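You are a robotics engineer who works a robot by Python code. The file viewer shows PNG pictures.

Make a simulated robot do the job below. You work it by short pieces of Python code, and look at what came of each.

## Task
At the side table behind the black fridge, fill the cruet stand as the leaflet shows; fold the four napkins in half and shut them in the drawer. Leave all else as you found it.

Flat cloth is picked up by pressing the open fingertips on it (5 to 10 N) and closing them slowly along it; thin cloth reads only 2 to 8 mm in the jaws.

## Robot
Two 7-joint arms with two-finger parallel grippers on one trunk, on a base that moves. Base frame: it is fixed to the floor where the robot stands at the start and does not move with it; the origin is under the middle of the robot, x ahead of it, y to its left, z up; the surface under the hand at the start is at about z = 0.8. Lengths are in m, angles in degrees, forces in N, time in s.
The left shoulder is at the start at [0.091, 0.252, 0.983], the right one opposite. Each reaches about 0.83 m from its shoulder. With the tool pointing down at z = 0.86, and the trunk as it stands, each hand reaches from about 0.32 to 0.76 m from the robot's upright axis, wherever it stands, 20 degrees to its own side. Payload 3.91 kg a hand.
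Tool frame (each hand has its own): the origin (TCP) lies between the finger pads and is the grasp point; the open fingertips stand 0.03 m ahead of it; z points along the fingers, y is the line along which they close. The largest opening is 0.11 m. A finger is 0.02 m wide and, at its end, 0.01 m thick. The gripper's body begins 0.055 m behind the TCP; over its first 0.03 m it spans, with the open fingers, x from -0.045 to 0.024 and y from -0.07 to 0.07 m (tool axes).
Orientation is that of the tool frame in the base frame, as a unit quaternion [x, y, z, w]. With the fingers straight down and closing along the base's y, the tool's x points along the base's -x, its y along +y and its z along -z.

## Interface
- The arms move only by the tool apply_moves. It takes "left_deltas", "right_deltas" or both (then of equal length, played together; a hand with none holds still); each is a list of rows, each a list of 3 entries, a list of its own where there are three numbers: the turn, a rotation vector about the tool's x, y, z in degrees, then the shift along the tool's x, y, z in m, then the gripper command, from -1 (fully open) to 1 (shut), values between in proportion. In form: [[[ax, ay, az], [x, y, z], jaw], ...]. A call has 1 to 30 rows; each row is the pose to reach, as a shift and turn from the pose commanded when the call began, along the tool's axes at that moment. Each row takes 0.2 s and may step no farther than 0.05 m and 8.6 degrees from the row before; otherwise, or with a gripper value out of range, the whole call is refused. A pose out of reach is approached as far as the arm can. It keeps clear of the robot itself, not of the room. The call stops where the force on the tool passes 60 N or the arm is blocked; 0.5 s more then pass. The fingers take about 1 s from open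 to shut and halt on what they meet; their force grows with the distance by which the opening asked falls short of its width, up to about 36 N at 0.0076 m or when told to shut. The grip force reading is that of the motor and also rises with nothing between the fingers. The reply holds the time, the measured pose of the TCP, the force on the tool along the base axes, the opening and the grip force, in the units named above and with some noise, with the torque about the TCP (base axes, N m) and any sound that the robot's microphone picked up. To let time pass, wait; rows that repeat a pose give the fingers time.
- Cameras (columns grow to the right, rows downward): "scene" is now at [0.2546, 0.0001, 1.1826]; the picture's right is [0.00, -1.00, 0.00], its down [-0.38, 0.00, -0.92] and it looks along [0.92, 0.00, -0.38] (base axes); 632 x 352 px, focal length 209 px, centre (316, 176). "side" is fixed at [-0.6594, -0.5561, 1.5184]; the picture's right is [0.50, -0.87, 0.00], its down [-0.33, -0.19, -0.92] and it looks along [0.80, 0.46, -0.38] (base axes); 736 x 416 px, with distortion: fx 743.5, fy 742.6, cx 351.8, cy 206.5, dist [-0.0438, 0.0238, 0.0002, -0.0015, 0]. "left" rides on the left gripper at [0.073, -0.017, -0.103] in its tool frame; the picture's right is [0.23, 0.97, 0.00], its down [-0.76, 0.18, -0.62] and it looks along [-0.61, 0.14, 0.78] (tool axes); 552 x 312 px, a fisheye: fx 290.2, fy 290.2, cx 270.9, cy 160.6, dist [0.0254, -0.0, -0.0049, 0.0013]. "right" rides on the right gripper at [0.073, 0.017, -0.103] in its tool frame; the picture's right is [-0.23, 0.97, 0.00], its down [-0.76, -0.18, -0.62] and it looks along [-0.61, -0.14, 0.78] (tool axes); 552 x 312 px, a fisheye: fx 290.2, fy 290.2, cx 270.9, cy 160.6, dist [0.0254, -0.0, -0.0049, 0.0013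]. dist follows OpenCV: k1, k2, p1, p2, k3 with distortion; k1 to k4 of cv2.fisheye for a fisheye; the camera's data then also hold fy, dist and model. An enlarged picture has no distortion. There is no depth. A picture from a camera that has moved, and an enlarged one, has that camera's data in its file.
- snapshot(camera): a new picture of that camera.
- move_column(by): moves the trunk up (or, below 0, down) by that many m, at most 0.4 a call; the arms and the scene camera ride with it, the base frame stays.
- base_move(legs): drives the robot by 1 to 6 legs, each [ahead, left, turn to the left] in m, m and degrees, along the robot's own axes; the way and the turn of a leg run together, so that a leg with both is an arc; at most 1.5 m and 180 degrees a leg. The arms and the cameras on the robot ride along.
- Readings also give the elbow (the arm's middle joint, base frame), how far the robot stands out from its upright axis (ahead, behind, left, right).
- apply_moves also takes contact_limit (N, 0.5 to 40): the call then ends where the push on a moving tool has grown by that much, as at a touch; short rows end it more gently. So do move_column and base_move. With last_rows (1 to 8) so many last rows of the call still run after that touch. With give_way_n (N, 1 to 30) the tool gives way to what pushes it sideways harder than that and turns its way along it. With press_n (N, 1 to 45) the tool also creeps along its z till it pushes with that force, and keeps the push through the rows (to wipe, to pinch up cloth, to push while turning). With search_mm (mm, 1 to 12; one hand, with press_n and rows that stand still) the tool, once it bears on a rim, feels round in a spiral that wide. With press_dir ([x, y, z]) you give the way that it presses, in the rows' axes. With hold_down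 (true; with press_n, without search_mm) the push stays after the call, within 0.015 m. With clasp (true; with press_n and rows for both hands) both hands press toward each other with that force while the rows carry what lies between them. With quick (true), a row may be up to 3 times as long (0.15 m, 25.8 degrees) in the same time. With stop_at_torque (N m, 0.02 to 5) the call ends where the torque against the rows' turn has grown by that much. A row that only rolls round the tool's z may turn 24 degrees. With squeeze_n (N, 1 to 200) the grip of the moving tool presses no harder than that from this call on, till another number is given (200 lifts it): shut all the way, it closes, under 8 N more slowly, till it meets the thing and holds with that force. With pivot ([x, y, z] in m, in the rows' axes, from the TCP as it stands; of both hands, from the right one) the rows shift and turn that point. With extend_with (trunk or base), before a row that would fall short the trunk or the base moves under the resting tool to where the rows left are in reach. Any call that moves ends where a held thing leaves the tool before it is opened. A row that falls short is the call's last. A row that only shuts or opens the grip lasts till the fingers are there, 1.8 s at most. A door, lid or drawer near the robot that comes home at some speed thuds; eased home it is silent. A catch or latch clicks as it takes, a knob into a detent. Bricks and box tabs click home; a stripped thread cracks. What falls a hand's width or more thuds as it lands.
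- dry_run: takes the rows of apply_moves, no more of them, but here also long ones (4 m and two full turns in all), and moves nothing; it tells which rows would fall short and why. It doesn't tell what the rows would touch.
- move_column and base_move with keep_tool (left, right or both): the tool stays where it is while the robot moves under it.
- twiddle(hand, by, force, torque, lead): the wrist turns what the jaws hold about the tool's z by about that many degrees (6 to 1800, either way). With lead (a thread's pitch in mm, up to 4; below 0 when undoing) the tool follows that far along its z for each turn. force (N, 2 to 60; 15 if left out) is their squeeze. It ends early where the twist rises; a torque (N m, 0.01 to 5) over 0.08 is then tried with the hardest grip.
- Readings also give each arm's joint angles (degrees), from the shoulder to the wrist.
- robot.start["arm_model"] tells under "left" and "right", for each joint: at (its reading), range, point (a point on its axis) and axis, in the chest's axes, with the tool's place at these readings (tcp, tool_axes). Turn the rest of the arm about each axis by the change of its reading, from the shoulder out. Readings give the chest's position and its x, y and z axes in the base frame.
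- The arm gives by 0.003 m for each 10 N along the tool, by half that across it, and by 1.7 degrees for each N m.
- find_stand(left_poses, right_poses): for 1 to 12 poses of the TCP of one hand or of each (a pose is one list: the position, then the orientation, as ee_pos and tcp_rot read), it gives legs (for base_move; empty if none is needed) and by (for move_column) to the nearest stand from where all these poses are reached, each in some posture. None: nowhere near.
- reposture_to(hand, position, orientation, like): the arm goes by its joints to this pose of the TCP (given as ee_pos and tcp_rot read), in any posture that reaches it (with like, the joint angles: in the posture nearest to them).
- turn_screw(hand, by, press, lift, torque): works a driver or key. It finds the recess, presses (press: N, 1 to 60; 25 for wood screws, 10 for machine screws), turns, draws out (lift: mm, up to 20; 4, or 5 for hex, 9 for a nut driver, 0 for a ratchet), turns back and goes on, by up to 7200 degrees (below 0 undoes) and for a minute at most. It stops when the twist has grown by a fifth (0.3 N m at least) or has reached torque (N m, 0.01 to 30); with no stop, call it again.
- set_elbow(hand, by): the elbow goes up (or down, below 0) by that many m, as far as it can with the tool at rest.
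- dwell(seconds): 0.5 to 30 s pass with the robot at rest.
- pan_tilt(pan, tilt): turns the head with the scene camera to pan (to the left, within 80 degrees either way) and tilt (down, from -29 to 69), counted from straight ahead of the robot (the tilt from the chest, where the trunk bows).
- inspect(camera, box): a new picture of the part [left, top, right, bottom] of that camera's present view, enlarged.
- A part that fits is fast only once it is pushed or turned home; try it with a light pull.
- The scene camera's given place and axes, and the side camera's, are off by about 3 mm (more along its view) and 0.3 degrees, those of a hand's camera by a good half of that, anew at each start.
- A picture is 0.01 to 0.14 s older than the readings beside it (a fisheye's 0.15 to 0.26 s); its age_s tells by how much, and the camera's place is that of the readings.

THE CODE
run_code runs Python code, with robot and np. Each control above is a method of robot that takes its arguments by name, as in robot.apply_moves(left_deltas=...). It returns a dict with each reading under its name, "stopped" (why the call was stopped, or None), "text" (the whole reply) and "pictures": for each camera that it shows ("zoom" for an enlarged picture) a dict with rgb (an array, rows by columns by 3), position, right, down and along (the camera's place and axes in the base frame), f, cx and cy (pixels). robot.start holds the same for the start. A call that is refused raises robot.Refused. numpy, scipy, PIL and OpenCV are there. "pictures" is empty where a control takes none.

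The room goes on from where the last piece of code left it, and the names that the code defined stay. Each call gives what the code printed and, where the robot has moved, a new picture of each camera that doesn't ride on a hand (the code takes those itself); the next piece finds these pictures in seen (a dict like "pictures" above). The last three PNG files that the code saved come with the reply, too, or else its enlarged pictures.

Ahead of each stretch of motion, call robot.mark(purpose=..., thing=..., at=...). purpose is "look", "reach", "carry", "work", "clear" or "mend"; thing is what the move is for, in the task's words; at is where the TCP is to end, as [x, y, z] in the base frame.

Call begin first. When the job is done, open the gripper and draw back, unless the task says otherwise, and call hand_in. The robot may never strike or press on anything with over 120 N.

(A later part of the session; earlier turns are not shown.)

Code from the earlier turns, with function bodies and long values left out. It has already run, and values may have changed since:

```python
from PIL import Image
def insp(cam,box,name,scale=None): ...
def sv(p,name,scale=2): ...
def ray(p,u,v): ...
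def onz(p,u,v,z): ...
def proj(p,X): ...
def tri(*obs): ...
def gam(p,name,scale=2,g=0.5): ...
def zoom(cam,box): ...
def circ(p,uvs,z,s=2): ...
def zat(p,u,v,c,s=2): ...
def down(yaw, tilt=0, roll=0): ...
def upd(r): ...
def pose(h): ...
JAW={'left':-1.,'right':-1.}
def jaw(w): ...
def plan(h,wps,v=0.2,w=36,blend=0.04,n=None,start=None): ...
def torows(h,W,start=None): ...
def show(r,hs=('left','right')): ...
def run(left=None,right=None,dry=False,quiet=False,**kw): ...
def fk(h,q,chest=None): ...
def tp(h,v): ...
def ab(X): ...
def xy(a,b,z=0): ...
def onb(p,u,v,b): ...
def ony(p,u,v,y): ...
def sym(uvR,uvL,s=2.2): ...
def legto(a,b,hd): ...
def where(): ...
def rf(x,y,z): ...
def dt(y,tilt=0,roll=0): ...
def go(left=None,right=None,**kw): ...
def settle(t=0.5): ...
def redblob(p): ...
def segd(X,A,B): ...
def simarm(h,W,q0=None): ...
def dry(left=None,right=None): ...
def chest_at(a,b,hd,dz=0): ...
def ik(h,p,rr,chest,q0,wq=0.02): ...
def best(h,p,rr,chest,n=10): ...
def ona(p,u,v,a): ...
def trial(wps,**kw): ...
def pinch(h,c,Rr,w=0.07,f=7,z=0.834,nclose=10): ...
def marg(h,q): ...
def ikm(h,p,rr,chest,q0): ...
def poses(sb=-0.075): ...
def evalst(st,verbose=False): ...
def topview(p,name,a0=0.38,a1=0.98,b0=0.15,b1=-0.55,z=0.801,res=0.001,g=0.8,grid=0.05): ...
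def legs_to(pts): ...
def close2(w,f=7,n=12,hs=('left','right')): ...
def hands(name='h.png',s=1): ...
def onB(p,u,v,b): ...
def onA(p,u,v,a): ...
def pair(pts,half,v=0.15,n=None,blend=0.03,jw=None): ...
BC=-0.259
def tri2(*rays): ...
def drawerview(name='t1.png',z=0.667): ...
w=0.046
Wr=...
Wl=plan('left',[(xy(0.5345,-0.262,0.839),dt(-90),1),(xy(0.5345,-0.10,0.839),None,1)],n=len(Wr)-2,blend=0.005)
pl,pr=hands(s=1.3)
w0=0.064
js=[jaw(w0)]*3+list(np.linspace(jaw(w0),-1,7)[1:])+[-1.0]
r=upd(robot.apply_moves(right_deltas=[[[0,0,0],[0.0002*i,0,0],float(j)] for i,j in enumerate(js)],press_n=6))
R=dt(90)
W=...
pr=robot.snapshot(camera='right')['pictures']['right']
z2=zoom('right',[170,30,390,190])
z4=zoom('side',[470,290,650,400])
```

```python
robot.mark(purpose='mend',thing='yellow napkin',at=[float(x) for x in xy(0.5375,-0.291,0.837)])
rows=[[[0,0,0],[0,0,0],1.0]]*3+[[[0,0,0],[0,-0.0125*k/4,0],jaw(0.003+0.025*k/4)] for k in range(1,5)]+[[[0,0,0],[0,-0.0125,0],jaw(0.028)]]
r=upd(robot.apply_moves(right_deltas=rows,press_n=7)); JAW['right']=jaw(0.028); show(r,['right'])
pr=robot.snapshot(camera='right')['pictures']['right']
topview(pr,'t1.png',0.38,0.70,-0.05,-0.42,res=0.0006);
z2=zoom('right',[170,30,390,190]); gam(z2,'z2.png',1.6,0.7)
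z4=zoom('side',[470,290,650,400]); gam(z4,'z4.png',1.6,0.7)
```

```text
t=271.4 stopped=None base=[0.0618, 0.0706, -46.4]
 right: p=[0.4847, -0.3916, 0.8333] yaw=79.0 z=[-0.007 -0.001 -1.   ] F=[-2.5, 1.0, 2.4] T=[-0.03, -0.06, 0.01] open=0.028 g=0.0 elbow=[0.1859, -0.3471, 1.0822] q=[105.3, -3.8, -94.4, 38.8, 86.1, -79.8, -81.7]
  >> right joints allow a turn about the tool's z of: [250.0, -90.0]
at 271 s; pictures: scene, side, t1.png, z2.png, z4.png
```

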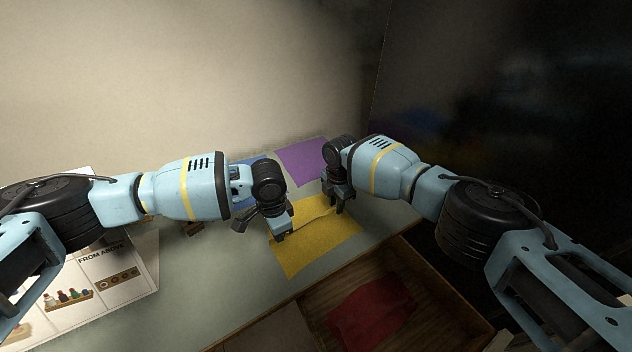

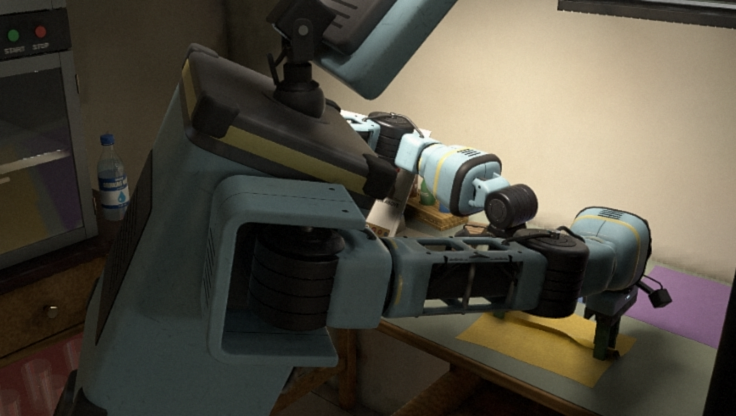

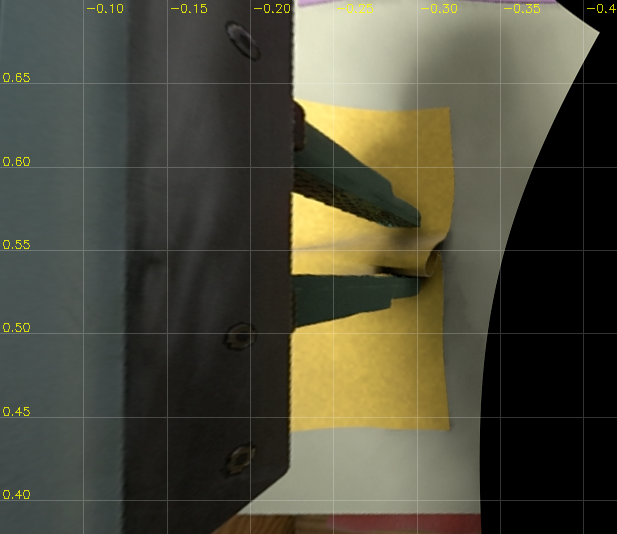

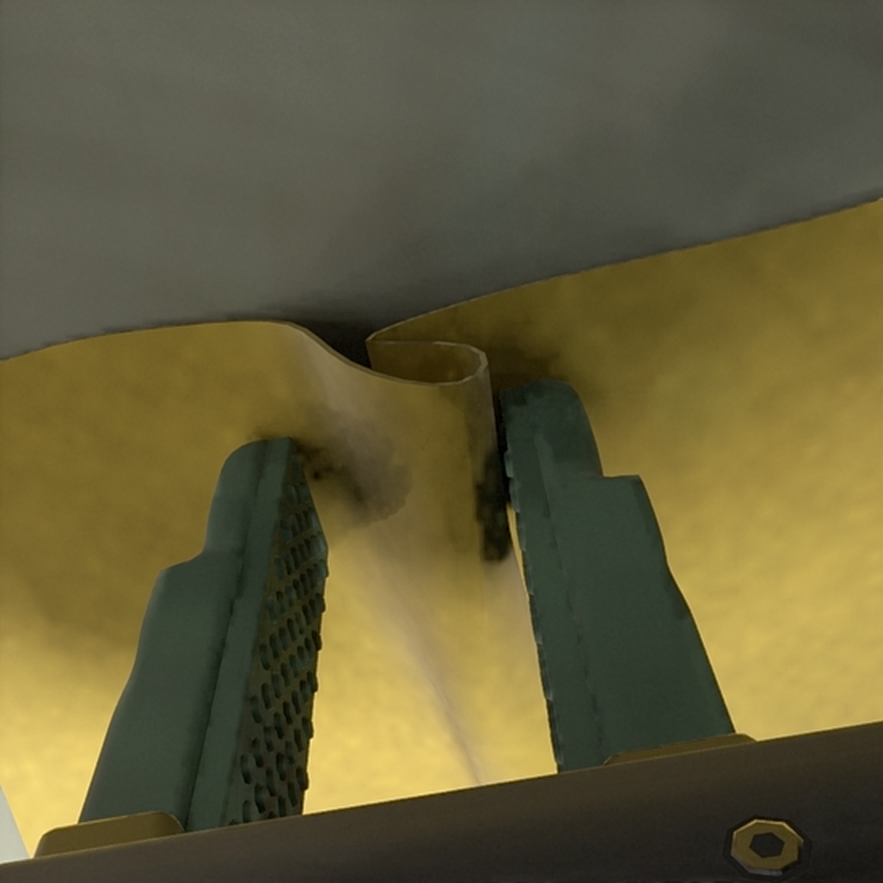

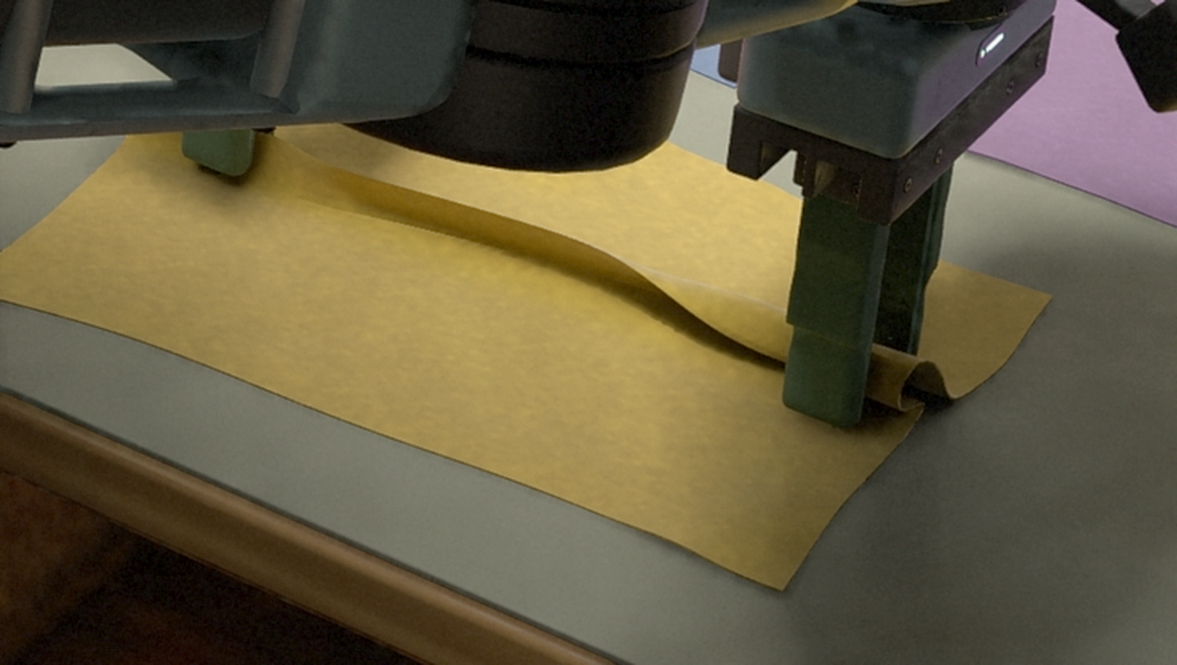

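```python
rows=[[[0,0,0],[0,0,0.0005],jaw(0.028)]]+[[[0,0,0],[0,-0.014*k/4,0.0005],jaw(0.028+0.028*k/4)] for k in range(1,5)]+[[[0,0,0],[0,-0.014,0.0005],jaw(0.056)]]
r=upd(robot.apply_moves(right_deltas=rows,press_n=7)); JAW['right']=jaw(0.056); show(r,['right'])
pr=robot.snapshot(camera='right')['pictures']['right']
topview(pr,'t1.png',0.38,0.70,-0.05,-0.42,res=0.0006);
z2=zoom('right',[150,30,390,190]); gam(z2,'z2.png',1.6,0.7)
z4=zoom('side',[470,290,650,400]); gam(z4,'z4.png',1.6,0.7)
```

```text
t=272.8 stopped=None base=[0.0617, 0.0706, -46.4]
 right: p=[0.4985, -0.3937, 0.8327] yaw=79.0 z=[ 0.  0. -1.] F=[-5.0, 1.8, 6.2] T=[-0.03, -0.12, 0.03] open=0.0552 g=0.0 elbow=[0.2059, -0.3181, 1.0799] q=[104.7, -9.9, -93.4, 26.6, 86.3, -79.5, -87.9]
  >> right joints allow a turn about the tool's z of: [260.0, -80.0]
at 273 s; pictures: scene, side, t1.png, z2.png, z4.png
```

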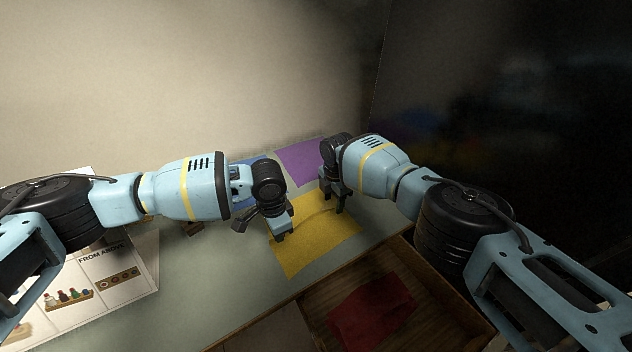

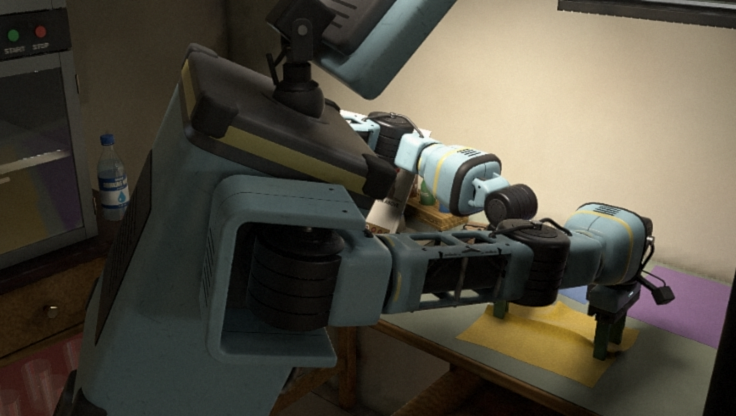

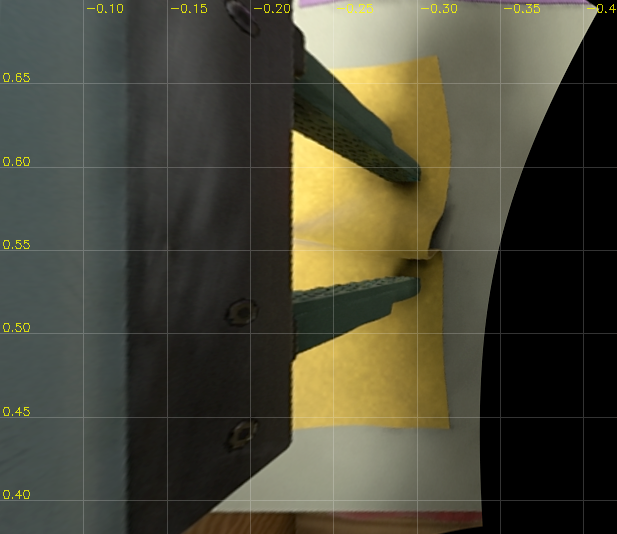

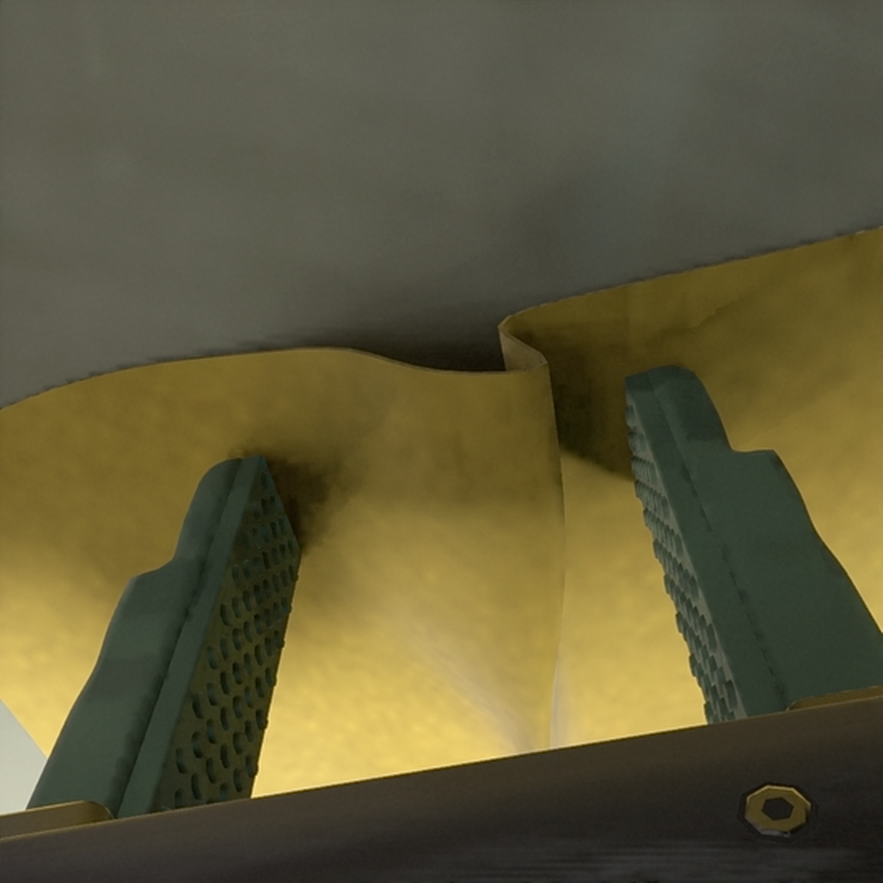

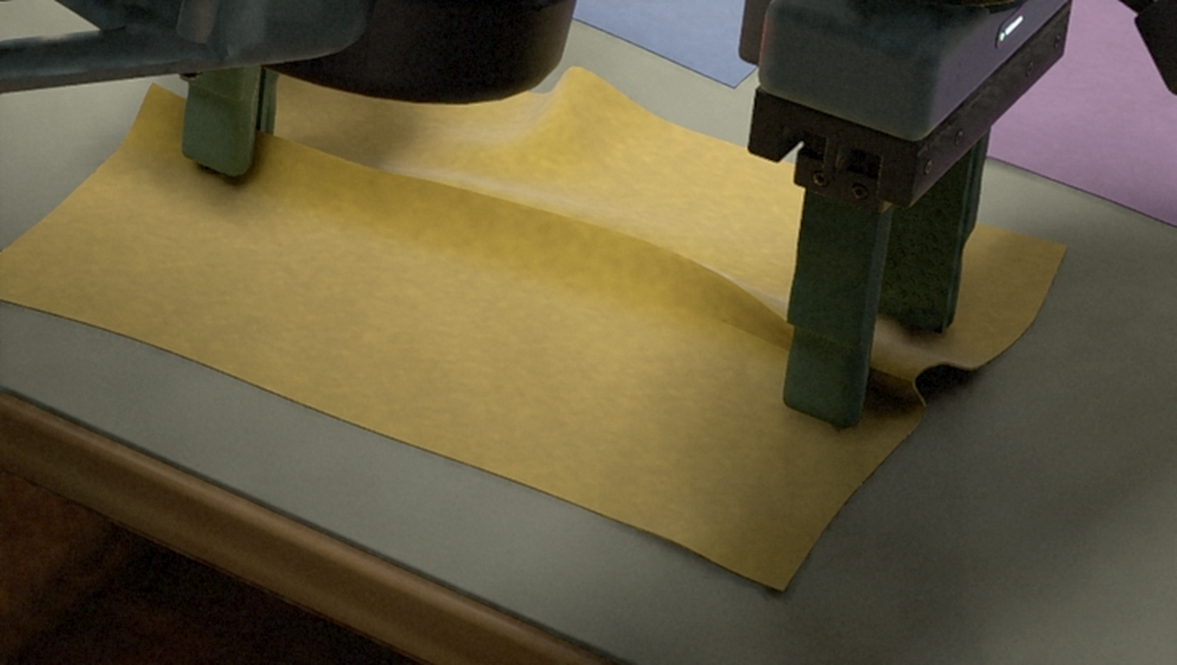

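```python
w1=0.038
rows=[[[0,0,0],[0,0,-0.009],jaw(0.056)],[[0,0,0],[0,0.002,-0.011],jaw(0.052)],[[0,0,0],[0,0.0085,-0.011],jaw(w1)],[[0,0,0],[0,0.0087,-0.009],jaw(w1)],[[0,0,0],[0,0.0087,-0.004],jaw(w1)],[[0,0,0],[0,0.0087,-0.001],jaw(w1)]]
r=upd(robot.apply_moves(right_deltas=rows)); JAW['right']=jaw(w1); print(ab(r['right_ee_pos']))
robot.mark(purpose='work',thing='yellow napkin',at=[float(x) for x in xy(0.555,-0.291,0.833)])
r=close2(w1,n=7,hs=('right',))
pl,pr=hands(s=1.3)
A=topview(pl,'t1.png',0.38,0.70,-0.02,-0.38,res=0.0006); B=topview(pr,'t1.png',0.38,0.70,-0.02,-0.38,res=0.0006); Image.fromarray(np.hstack([A,B])).save('t1.png')
z4=zoom('side',[450,290,650,400]); gam(z4,'z4.png',1.6,0.7); where()
```

```text
[ 0.5567 -0.2915  0.8331]
t=278.3 stopped=None base=[0.0617, 0.0706, -46.4]
 right: p=[0.4924, -0.393, 0.8328] yaw=79.0 z=[-0.005 -0.007 -1.   ] F=[1.0, -0.1, 6.9] T=[-0.02, -0.17, -0.01] open=0.0104 g=35.9 elbow=[0.1958, -0.3339, 1.08] q=[104.7, -6.6, -93.1, 33.3, 84.9, -79.9, -84.5]
  >> left_mean force: [0.01, -0.13, 0.46]
  >> right_mean force: [1.04, 0.03, 7.02]
  >> right joints allow a turn about the tool's z of: [250.0, -80.0]
axis [0.0471 0.0811] hd -35.4 chest [0.0848 0.0554 1.1539] out [0.69, 0.29, 0.47, 0.31]
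  left tcp [ 0.5343 -0.0988  0.8364] sh [0.2447 0.251  1.1451] el [0.568  0.2038 1.0756] wr [ 0.5352 -0.0991  1.0266]
  right tcp [ 0.5583 -0.2918  0.8328] sh [-0.0457 -0.1609  1.1452] el [ 0.2555 -0.29    1.0797] wr [ 0.5588 -0.2911  1.0224]
at 278 s; pictures: scene, side, h.png, t1.png, z4.png
```

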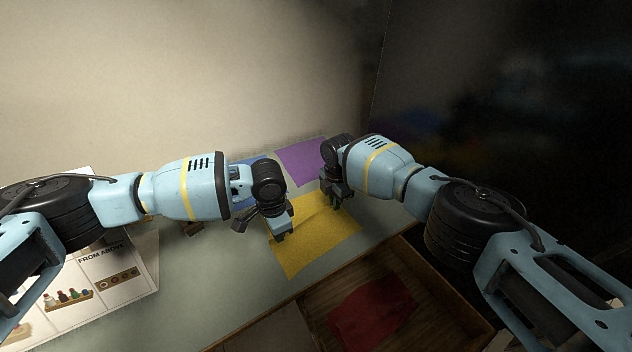

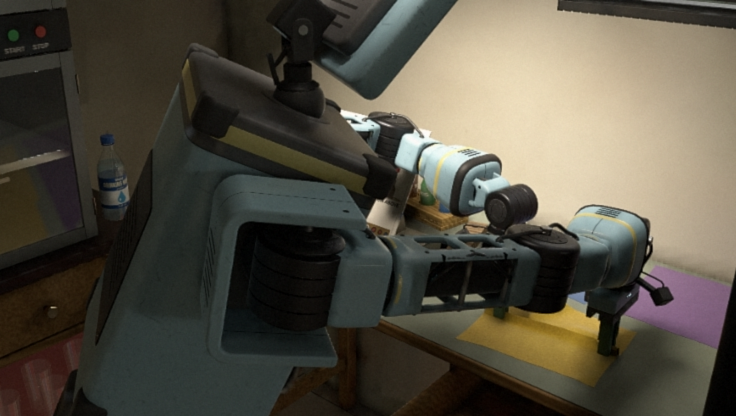

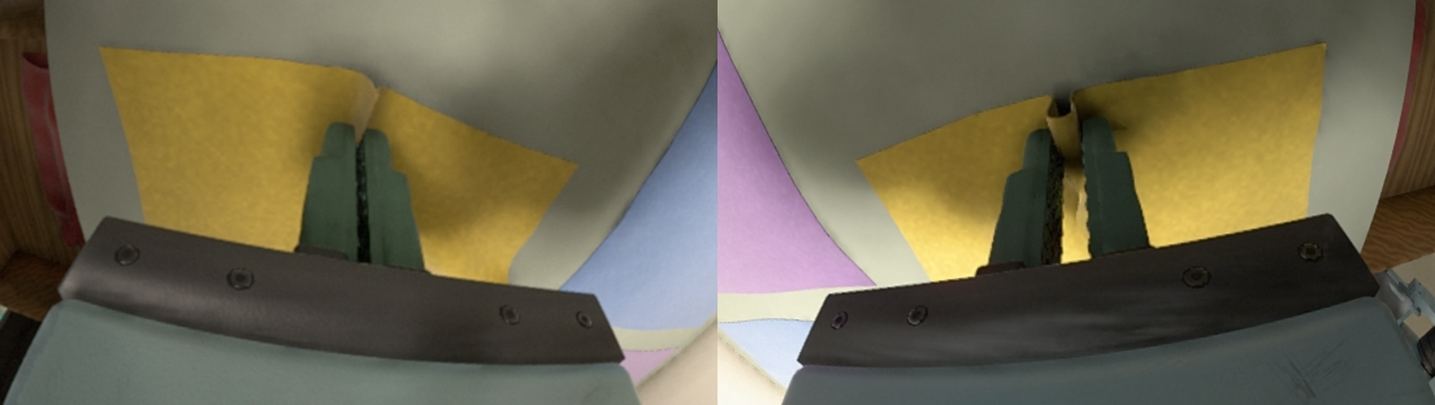

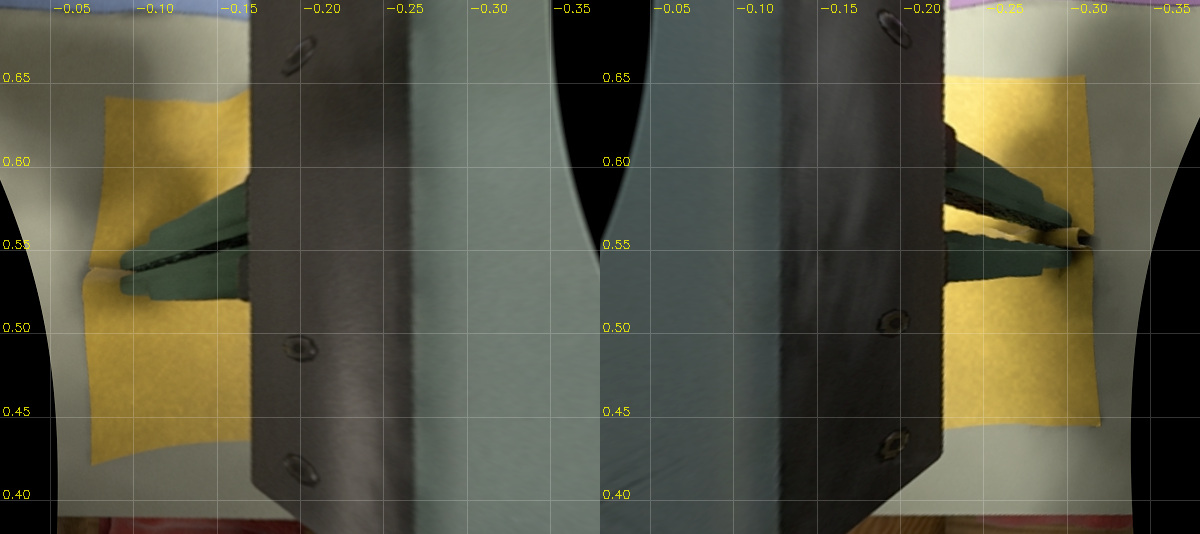

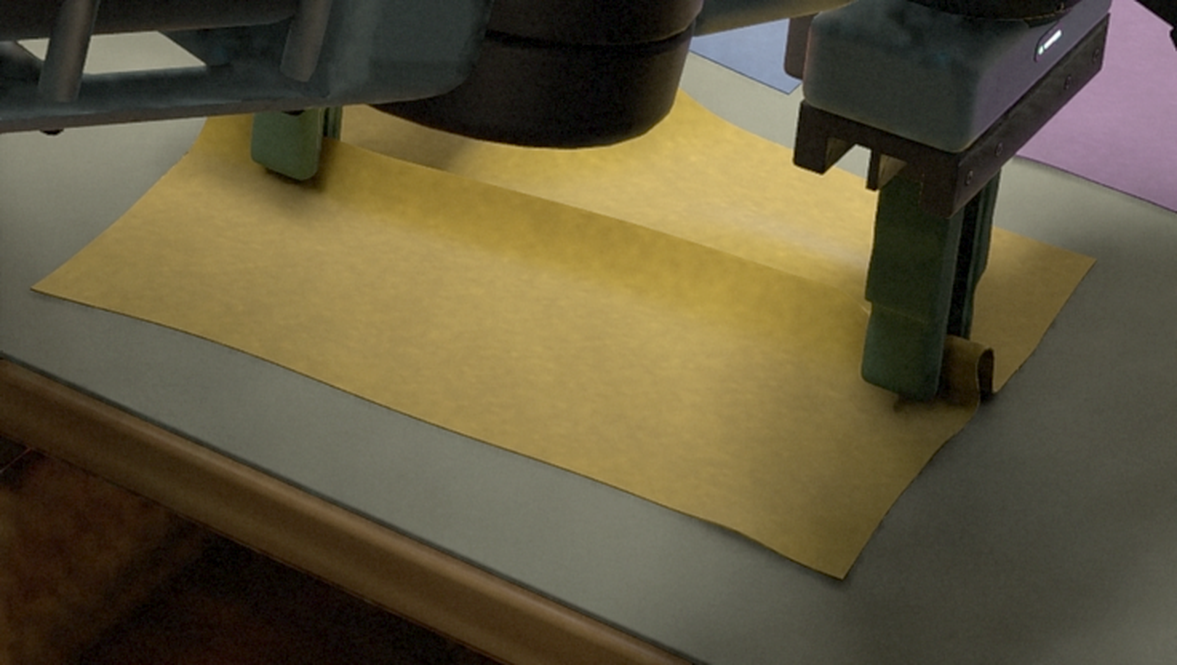

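```python
robot.mark(purpose='work',thing='yellow napkin',at=[float(x) for x in xy(0.52,-0.30,0.965)])
W=pair([(0.54,-0.197,0.875,0,1),(0.52,-0.203,0.965,0,1)],0.0972,v=0.1)
go(**W); where()
pl,pr=hands(s=1.3)
z3=zoom('scene',[240,150,400,290]); gam(z3,'z3.png',1.6,0.7)
z4=zoom('side',[450,250,650,390]); gam(z4,'z4.png',1.6,0.7)
```

```text
t=280.6 stopped=None base=[0.0617, 0.0706, -46.4]
 left: p=[0.4903, -0.204, 0.9646] yaw=-100.6 z=[ 0.001  0.008 -1.   ] F=[0.0, 0.0, 0.4] T=[-0.02, -0.02, 0.0] open=0.002 g=36.3 elbow=[0.601, 0.0823, 1.1369] q=[113.7, 30.7, -85.7, 101.3, 88.9, -94.0, 16.0]
 right: p=[0.4512, -0.3949, 0.9611] yaw=79.1 z=[-0.004  0.002 -1.   ] F=[-0.2, 0.6, -0.6] T=[-0.04, -0.03, 0.0] open=0.0101 g=35.3 elbow=[0.144, -0.4021, 1.1451] q=[115.5, 8.0, -88.3, 61.0, 89.0, -91.5, -72.3]
  >> left joints allow a turn about the tool's z of: [180.0, -150.0]
  >> right joints allow a turn about the tool's z of: [240.0, -100.0]
axis [0.0471 0.0811] hd -35.4 chest [0.0848 0.0554 1.1547] out [0.66, 0.29, 0.46, 0.34]
  left tcp [ 0.5202 -0.1067  0.9646] sh [0.2447 0.251  1.146 ] el [0.574  0.1952 1.1367] wr [ 0.52   -0.1081  1.1547]
  right tcp [ 0.5183 -0.3016  0.9611] sh [-0.0457 -0.1609  1.146 ] el [ 0.2176 -0.3668  1.1445] wr [ 0.5192 -0.3014  1.1508]
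at 282 s; pictures: scene, side, h.png, z3.png, z4.png
```

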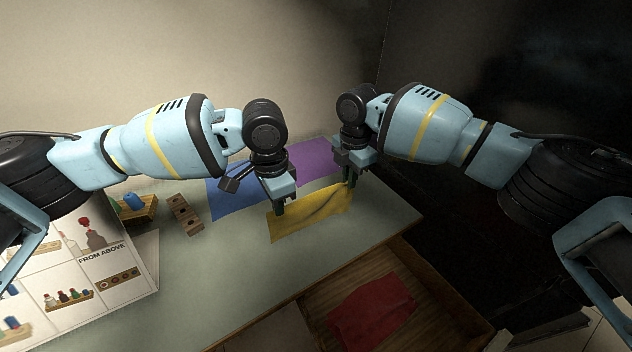

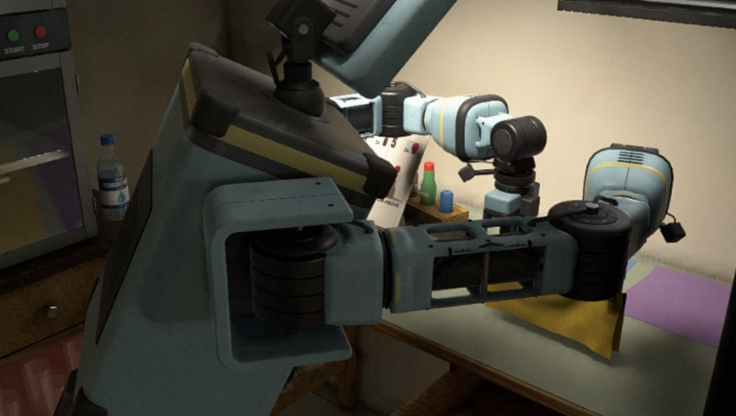

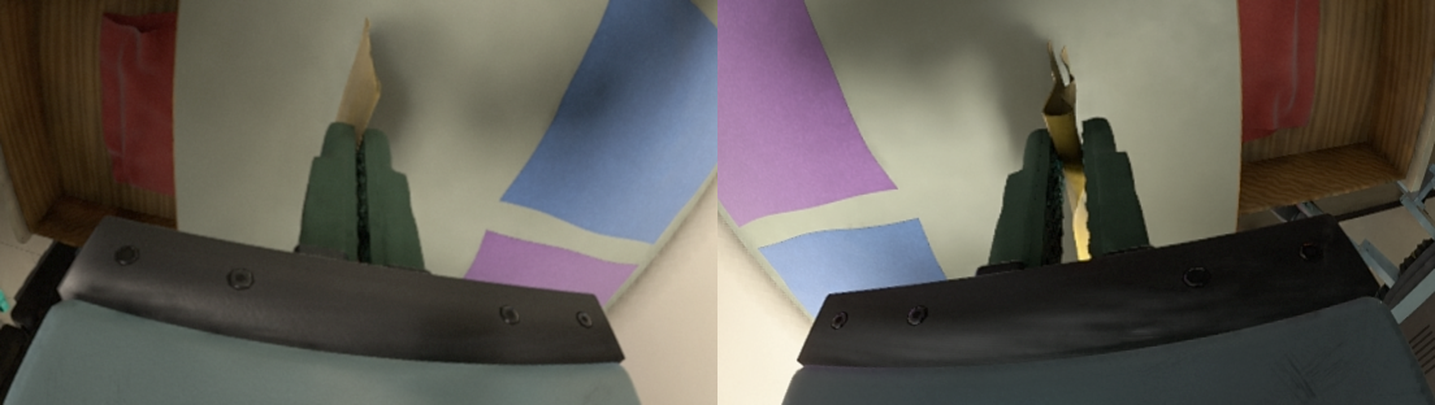

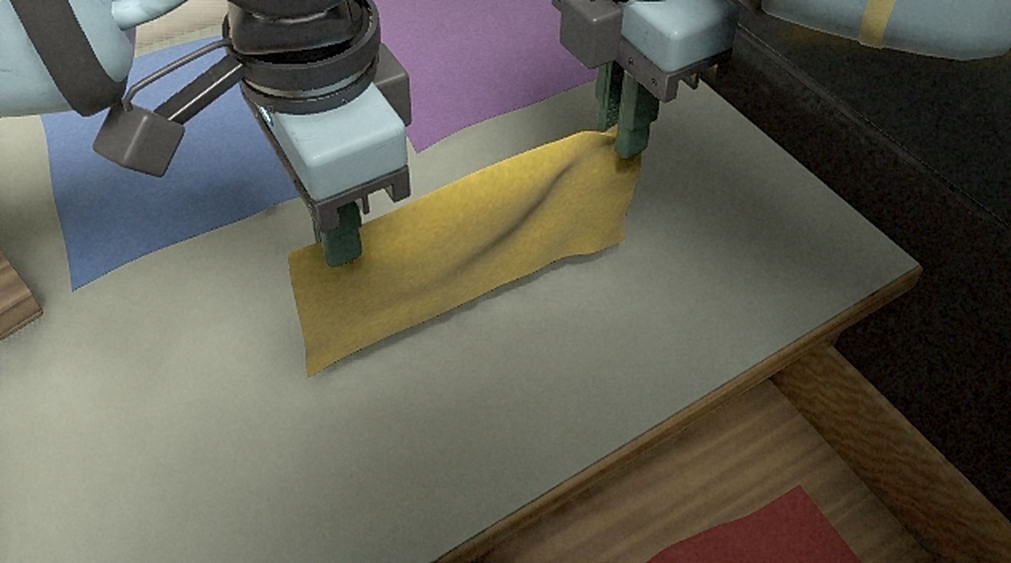

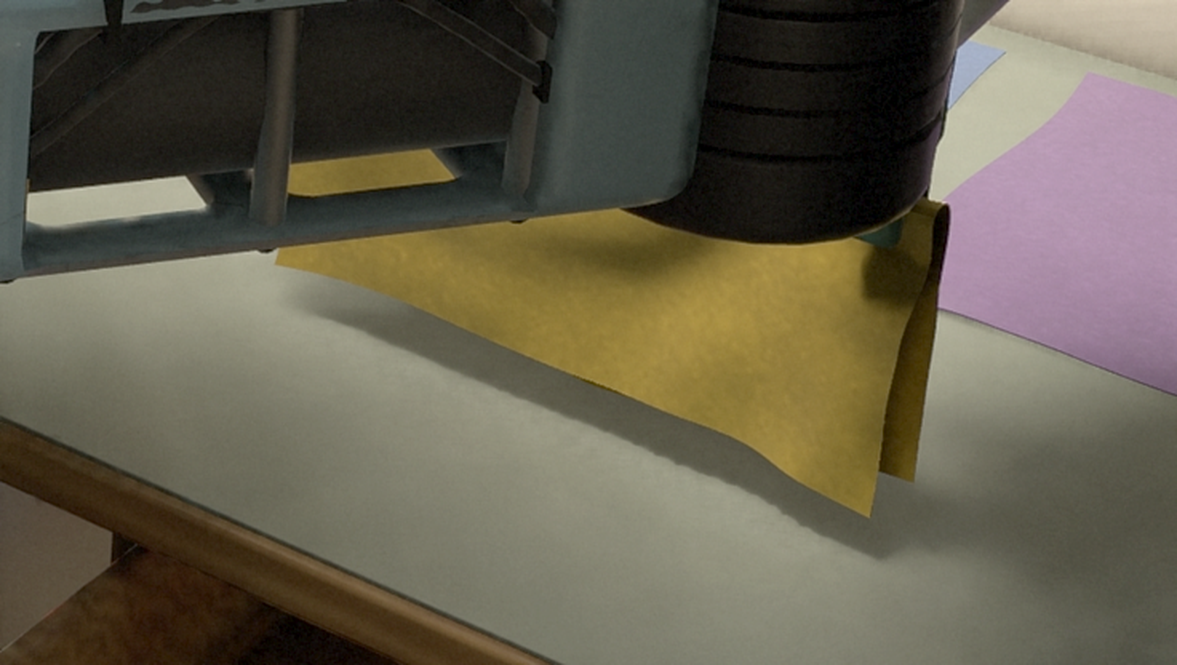

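```python
H=0.0972
robot.mark(purpose='carry',thing='yellow napkin',at=[float(x) for x in xy(0.19,BC-H,0.70)])
W1=pair([(0.345,BC,0.965,0,1),(0.325,BC,0.90,0,1),(0.322,BC,0.822,0,1)],H,v=0.2)
Wt=pair([(0.345,BC,0.965,0,1),(0.322,BC,0.822,0,1),(0.26,BC,0.765,3,1),(0.19,BC,0.70,10,1),(0.16,BC,0.715,4,1)],H,v=0.2)
for q,e,el in simarm('left',Wt['left'])[-6:]: print(q.round(0),round(e,1),el.round(2))
run(**Wt,dry=True)
go(**W1,quiet=True)
W=pair([(0.30,BC,0.797,0,1),(0.262,BC,0.766,3,1),(0.222,BC,0.731,7,1),(0.20,BC,0.709,10,1),(0.19,BC,0.701,10,1)],H,v=0.09,blend=0.015)
go(**W); where()
pl,pr=hands(s=1.3)
z1=zoom('left',[220,0,500,220]); gam(z1,'z1.png',1.4,0.6)
z2=zoom('right',[50,0,330,220]); gam(z2,'z2.png',1.4,0.6)
```

```text
[  97.    1. -104.  102.   66.  -83.   51.] 0.0 [0.48 0.05 1.03]
[  94.   -4. -107.   99.   62.  -83.   55.] 0.0 [0.46 0.03 1.01]
[  90.   -9. -111.   96.   59.  -83.   58.] 0.0 [0.43 0.02 1.  ]
[  87.  -13. -113.   92.   57.  -84.   61.] 0.0 [0.41 0.01 0.98]
[  86.  -15. -113.   91.   57.  -83.   61.] 0.0 [0.4  0.01 0.98]
[  85.  -15. -112.   92.   58.  -83.   61.] 0.0 [0.4  0.01 0.98]
every row is in reach
t=287.3 stopped=None base=[0.0618, 0.0706, -46.4]
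 left: p=[0.1559, -0.1954, 0.7006] yaw=-100.9 z=[ 0.172 -0.039 -0.984] F=[0.3, 0.1, 1.0] T=[0.0, 0.06, -0.02] open=0.002 g=35.8 elbow=[0.3931, -0.0701, 0.9789] q=[86.3, -14.7, -115.0, 90.4, 55.0, -84.4, 61.5]
 right: p=[0.1193, -0.3861, 0.701] yaw=79.0 z=[ 0.169 -0.033 -0.985] F=[0.5, -0.2, -0.3] T=[0.03, 0.05, 0.0] open=0.0101 g=35.4 elbow=[-0.169, -0.454, 1.044] q=[85.2, 61.3, -104.5, 118.0, 47.4, -54.4, -54.0]
  >> left joints allow a turn about the tool's z of: [50.0, -150.0]
  >> right joints allow a turn about the tool's z of: [300.0, -140.0]
axis [0.0472 0.0811] hd -35.4 chest [0.0851 0.0553 1.1542] out [0.42, 0.29, 0.32, 0.6]
  left tcp [ 0.1903 -0.1621  0.7006] sh [0.245  0.2509 1.1454] el [0.3998 0.0062 0.9786] wr [ 0.1569 -0.1608  0.8873]
  right tcp [ 0.1908 -0.3562  0.701 ] sh [-0.0454 -0.1611  1.1454] el [-0.0785 -0.4778  1.0442] wr [ 0.1581 -0.3559  0.8879]
at 287 s; pictures: scene, side, h.png, z1.png, z2.png
```

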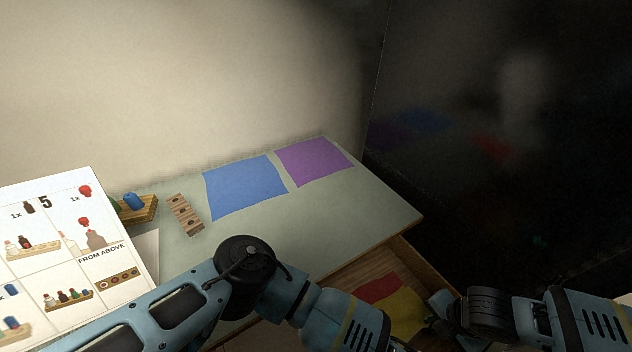

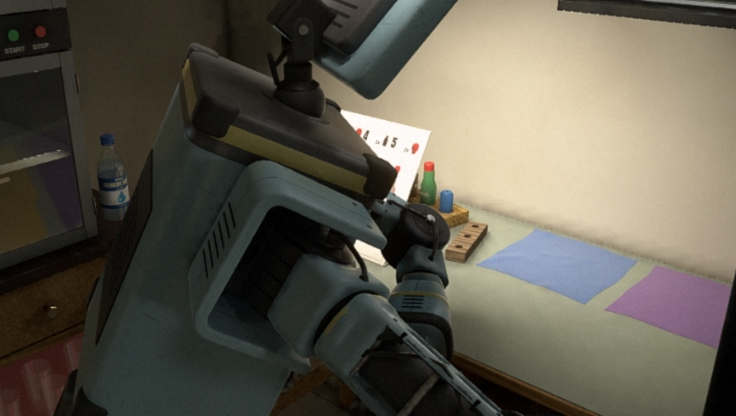

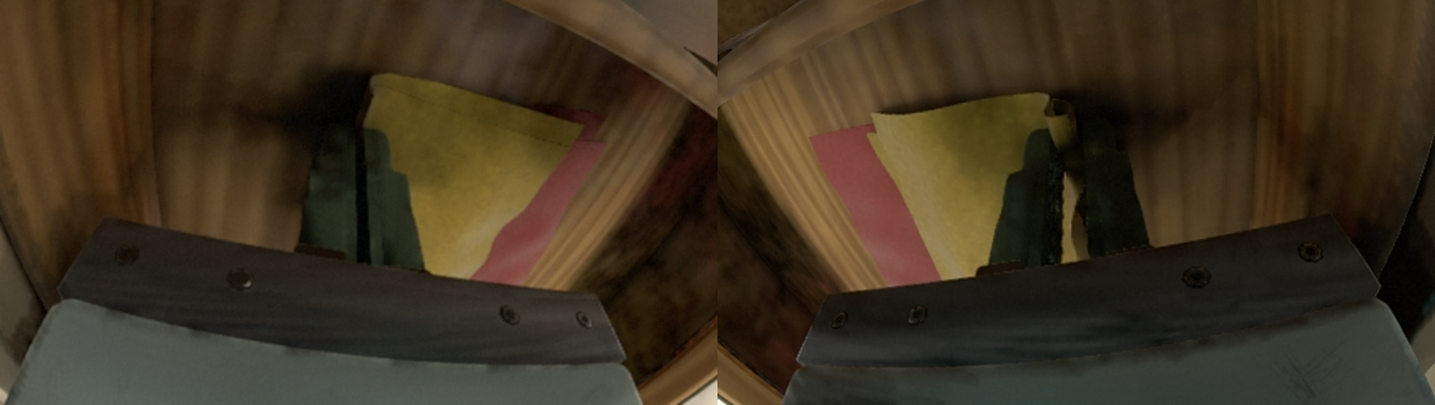

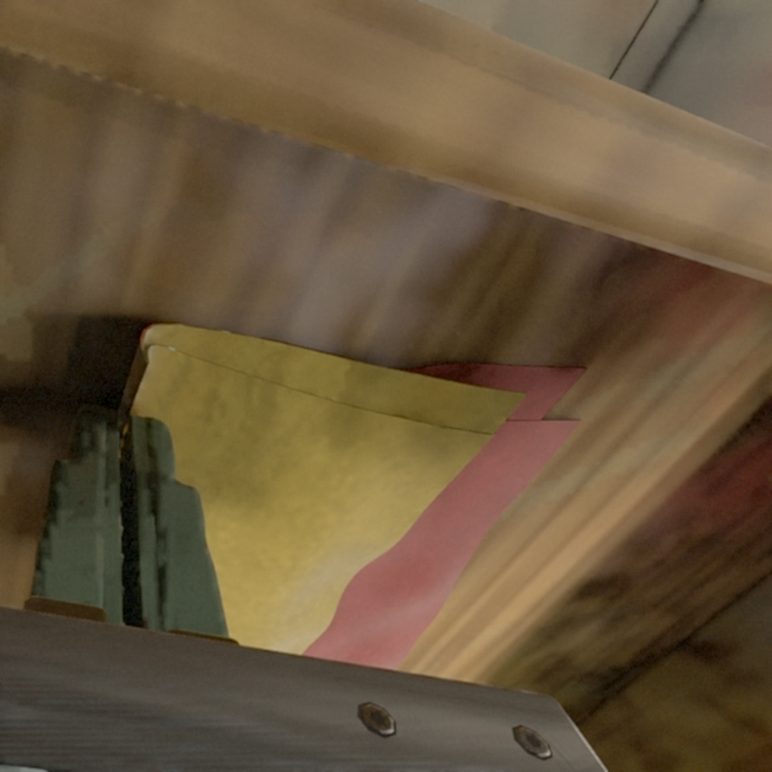

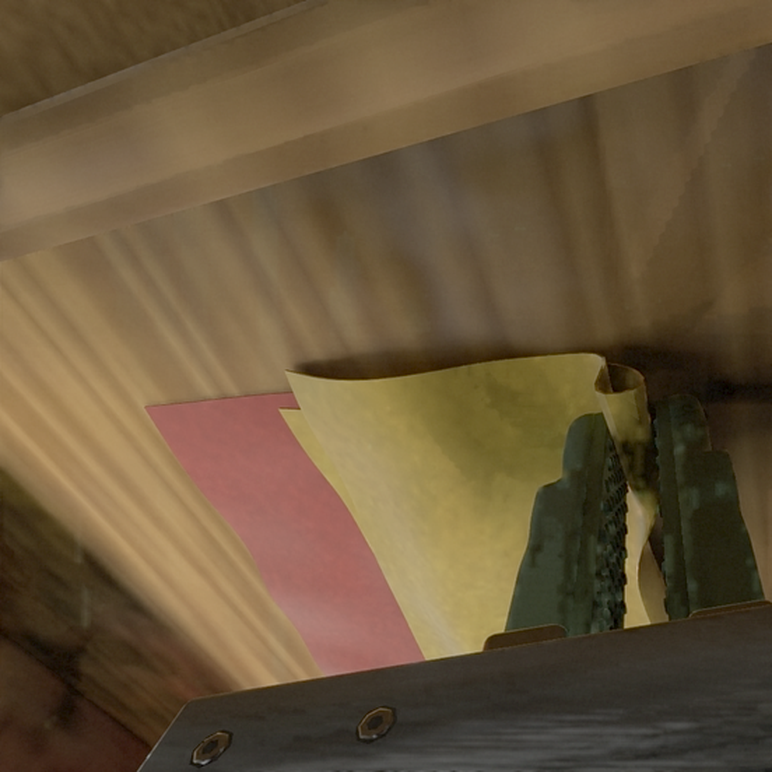

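```python
robot.mark(purpose='clear',thing='yellow napkin',at=[float(x) for x in xy(0.20,BC-H,0.80)])
j=jaw(0.026)
go(**pair([(0.188,BC,0.705,10,j)],H,n=2),quiet=True)
go(**pair([(0.172,BC,0.711,8,j),(0.163,BC,0.725,4,j),(0.175,BC,0.77,0,j),(0.20,BC,0.81,0,j)],H,v=0.08,blend=0.01))
pl,pr=drawerview(z=0.67)
z1=zoom('left',[230,0,450,200]); gam(z1,'z1.png',1.4,0.6)
z2=zoom('right',[100,0,320,200]); gam(z2,'z2.png',1.4,0.6)
```

```text
t=290.5 stopped=None base=[0.0617, 0.0706, -46.4]
 left: p=[0.1653, -0.1968, 0.8097] yaw=-101.1 z=[-0.005 -0.004 -1.   ] F=[0.0, 0.1, 0.5] T=[-0.01, -0.01, -0.01] open=0.0258 g=0.1 elbow=[0.4462, -0.0682, 1.0221] q=[94.7, -7.2, -100.8, 104.7, 67.6, -87.7, 59.5]
 right: p=[0.1279, -0.3877, 0.81] yaw=78.8 z=[ 0.008 -0.004 -1.   ] F=[-0.3, 0.2, -0.3] T=[-0.02, -0.04, 0.0] open=0.026 g=0.1 elbow=[-0.1599, -0.4669, 1.0839] q=[97.6, 62.2, -97.7, 126.2, 68.1, -75.8, -57.7]
  >> left joints allow a turn about the tool's z of: [230.0, -130.0]
  >> right joints allow a turn about the tool's z of: [230.0, -120.0]
at 291 s; pictures: scene, side, t1.png, z1.png, z2.png
```

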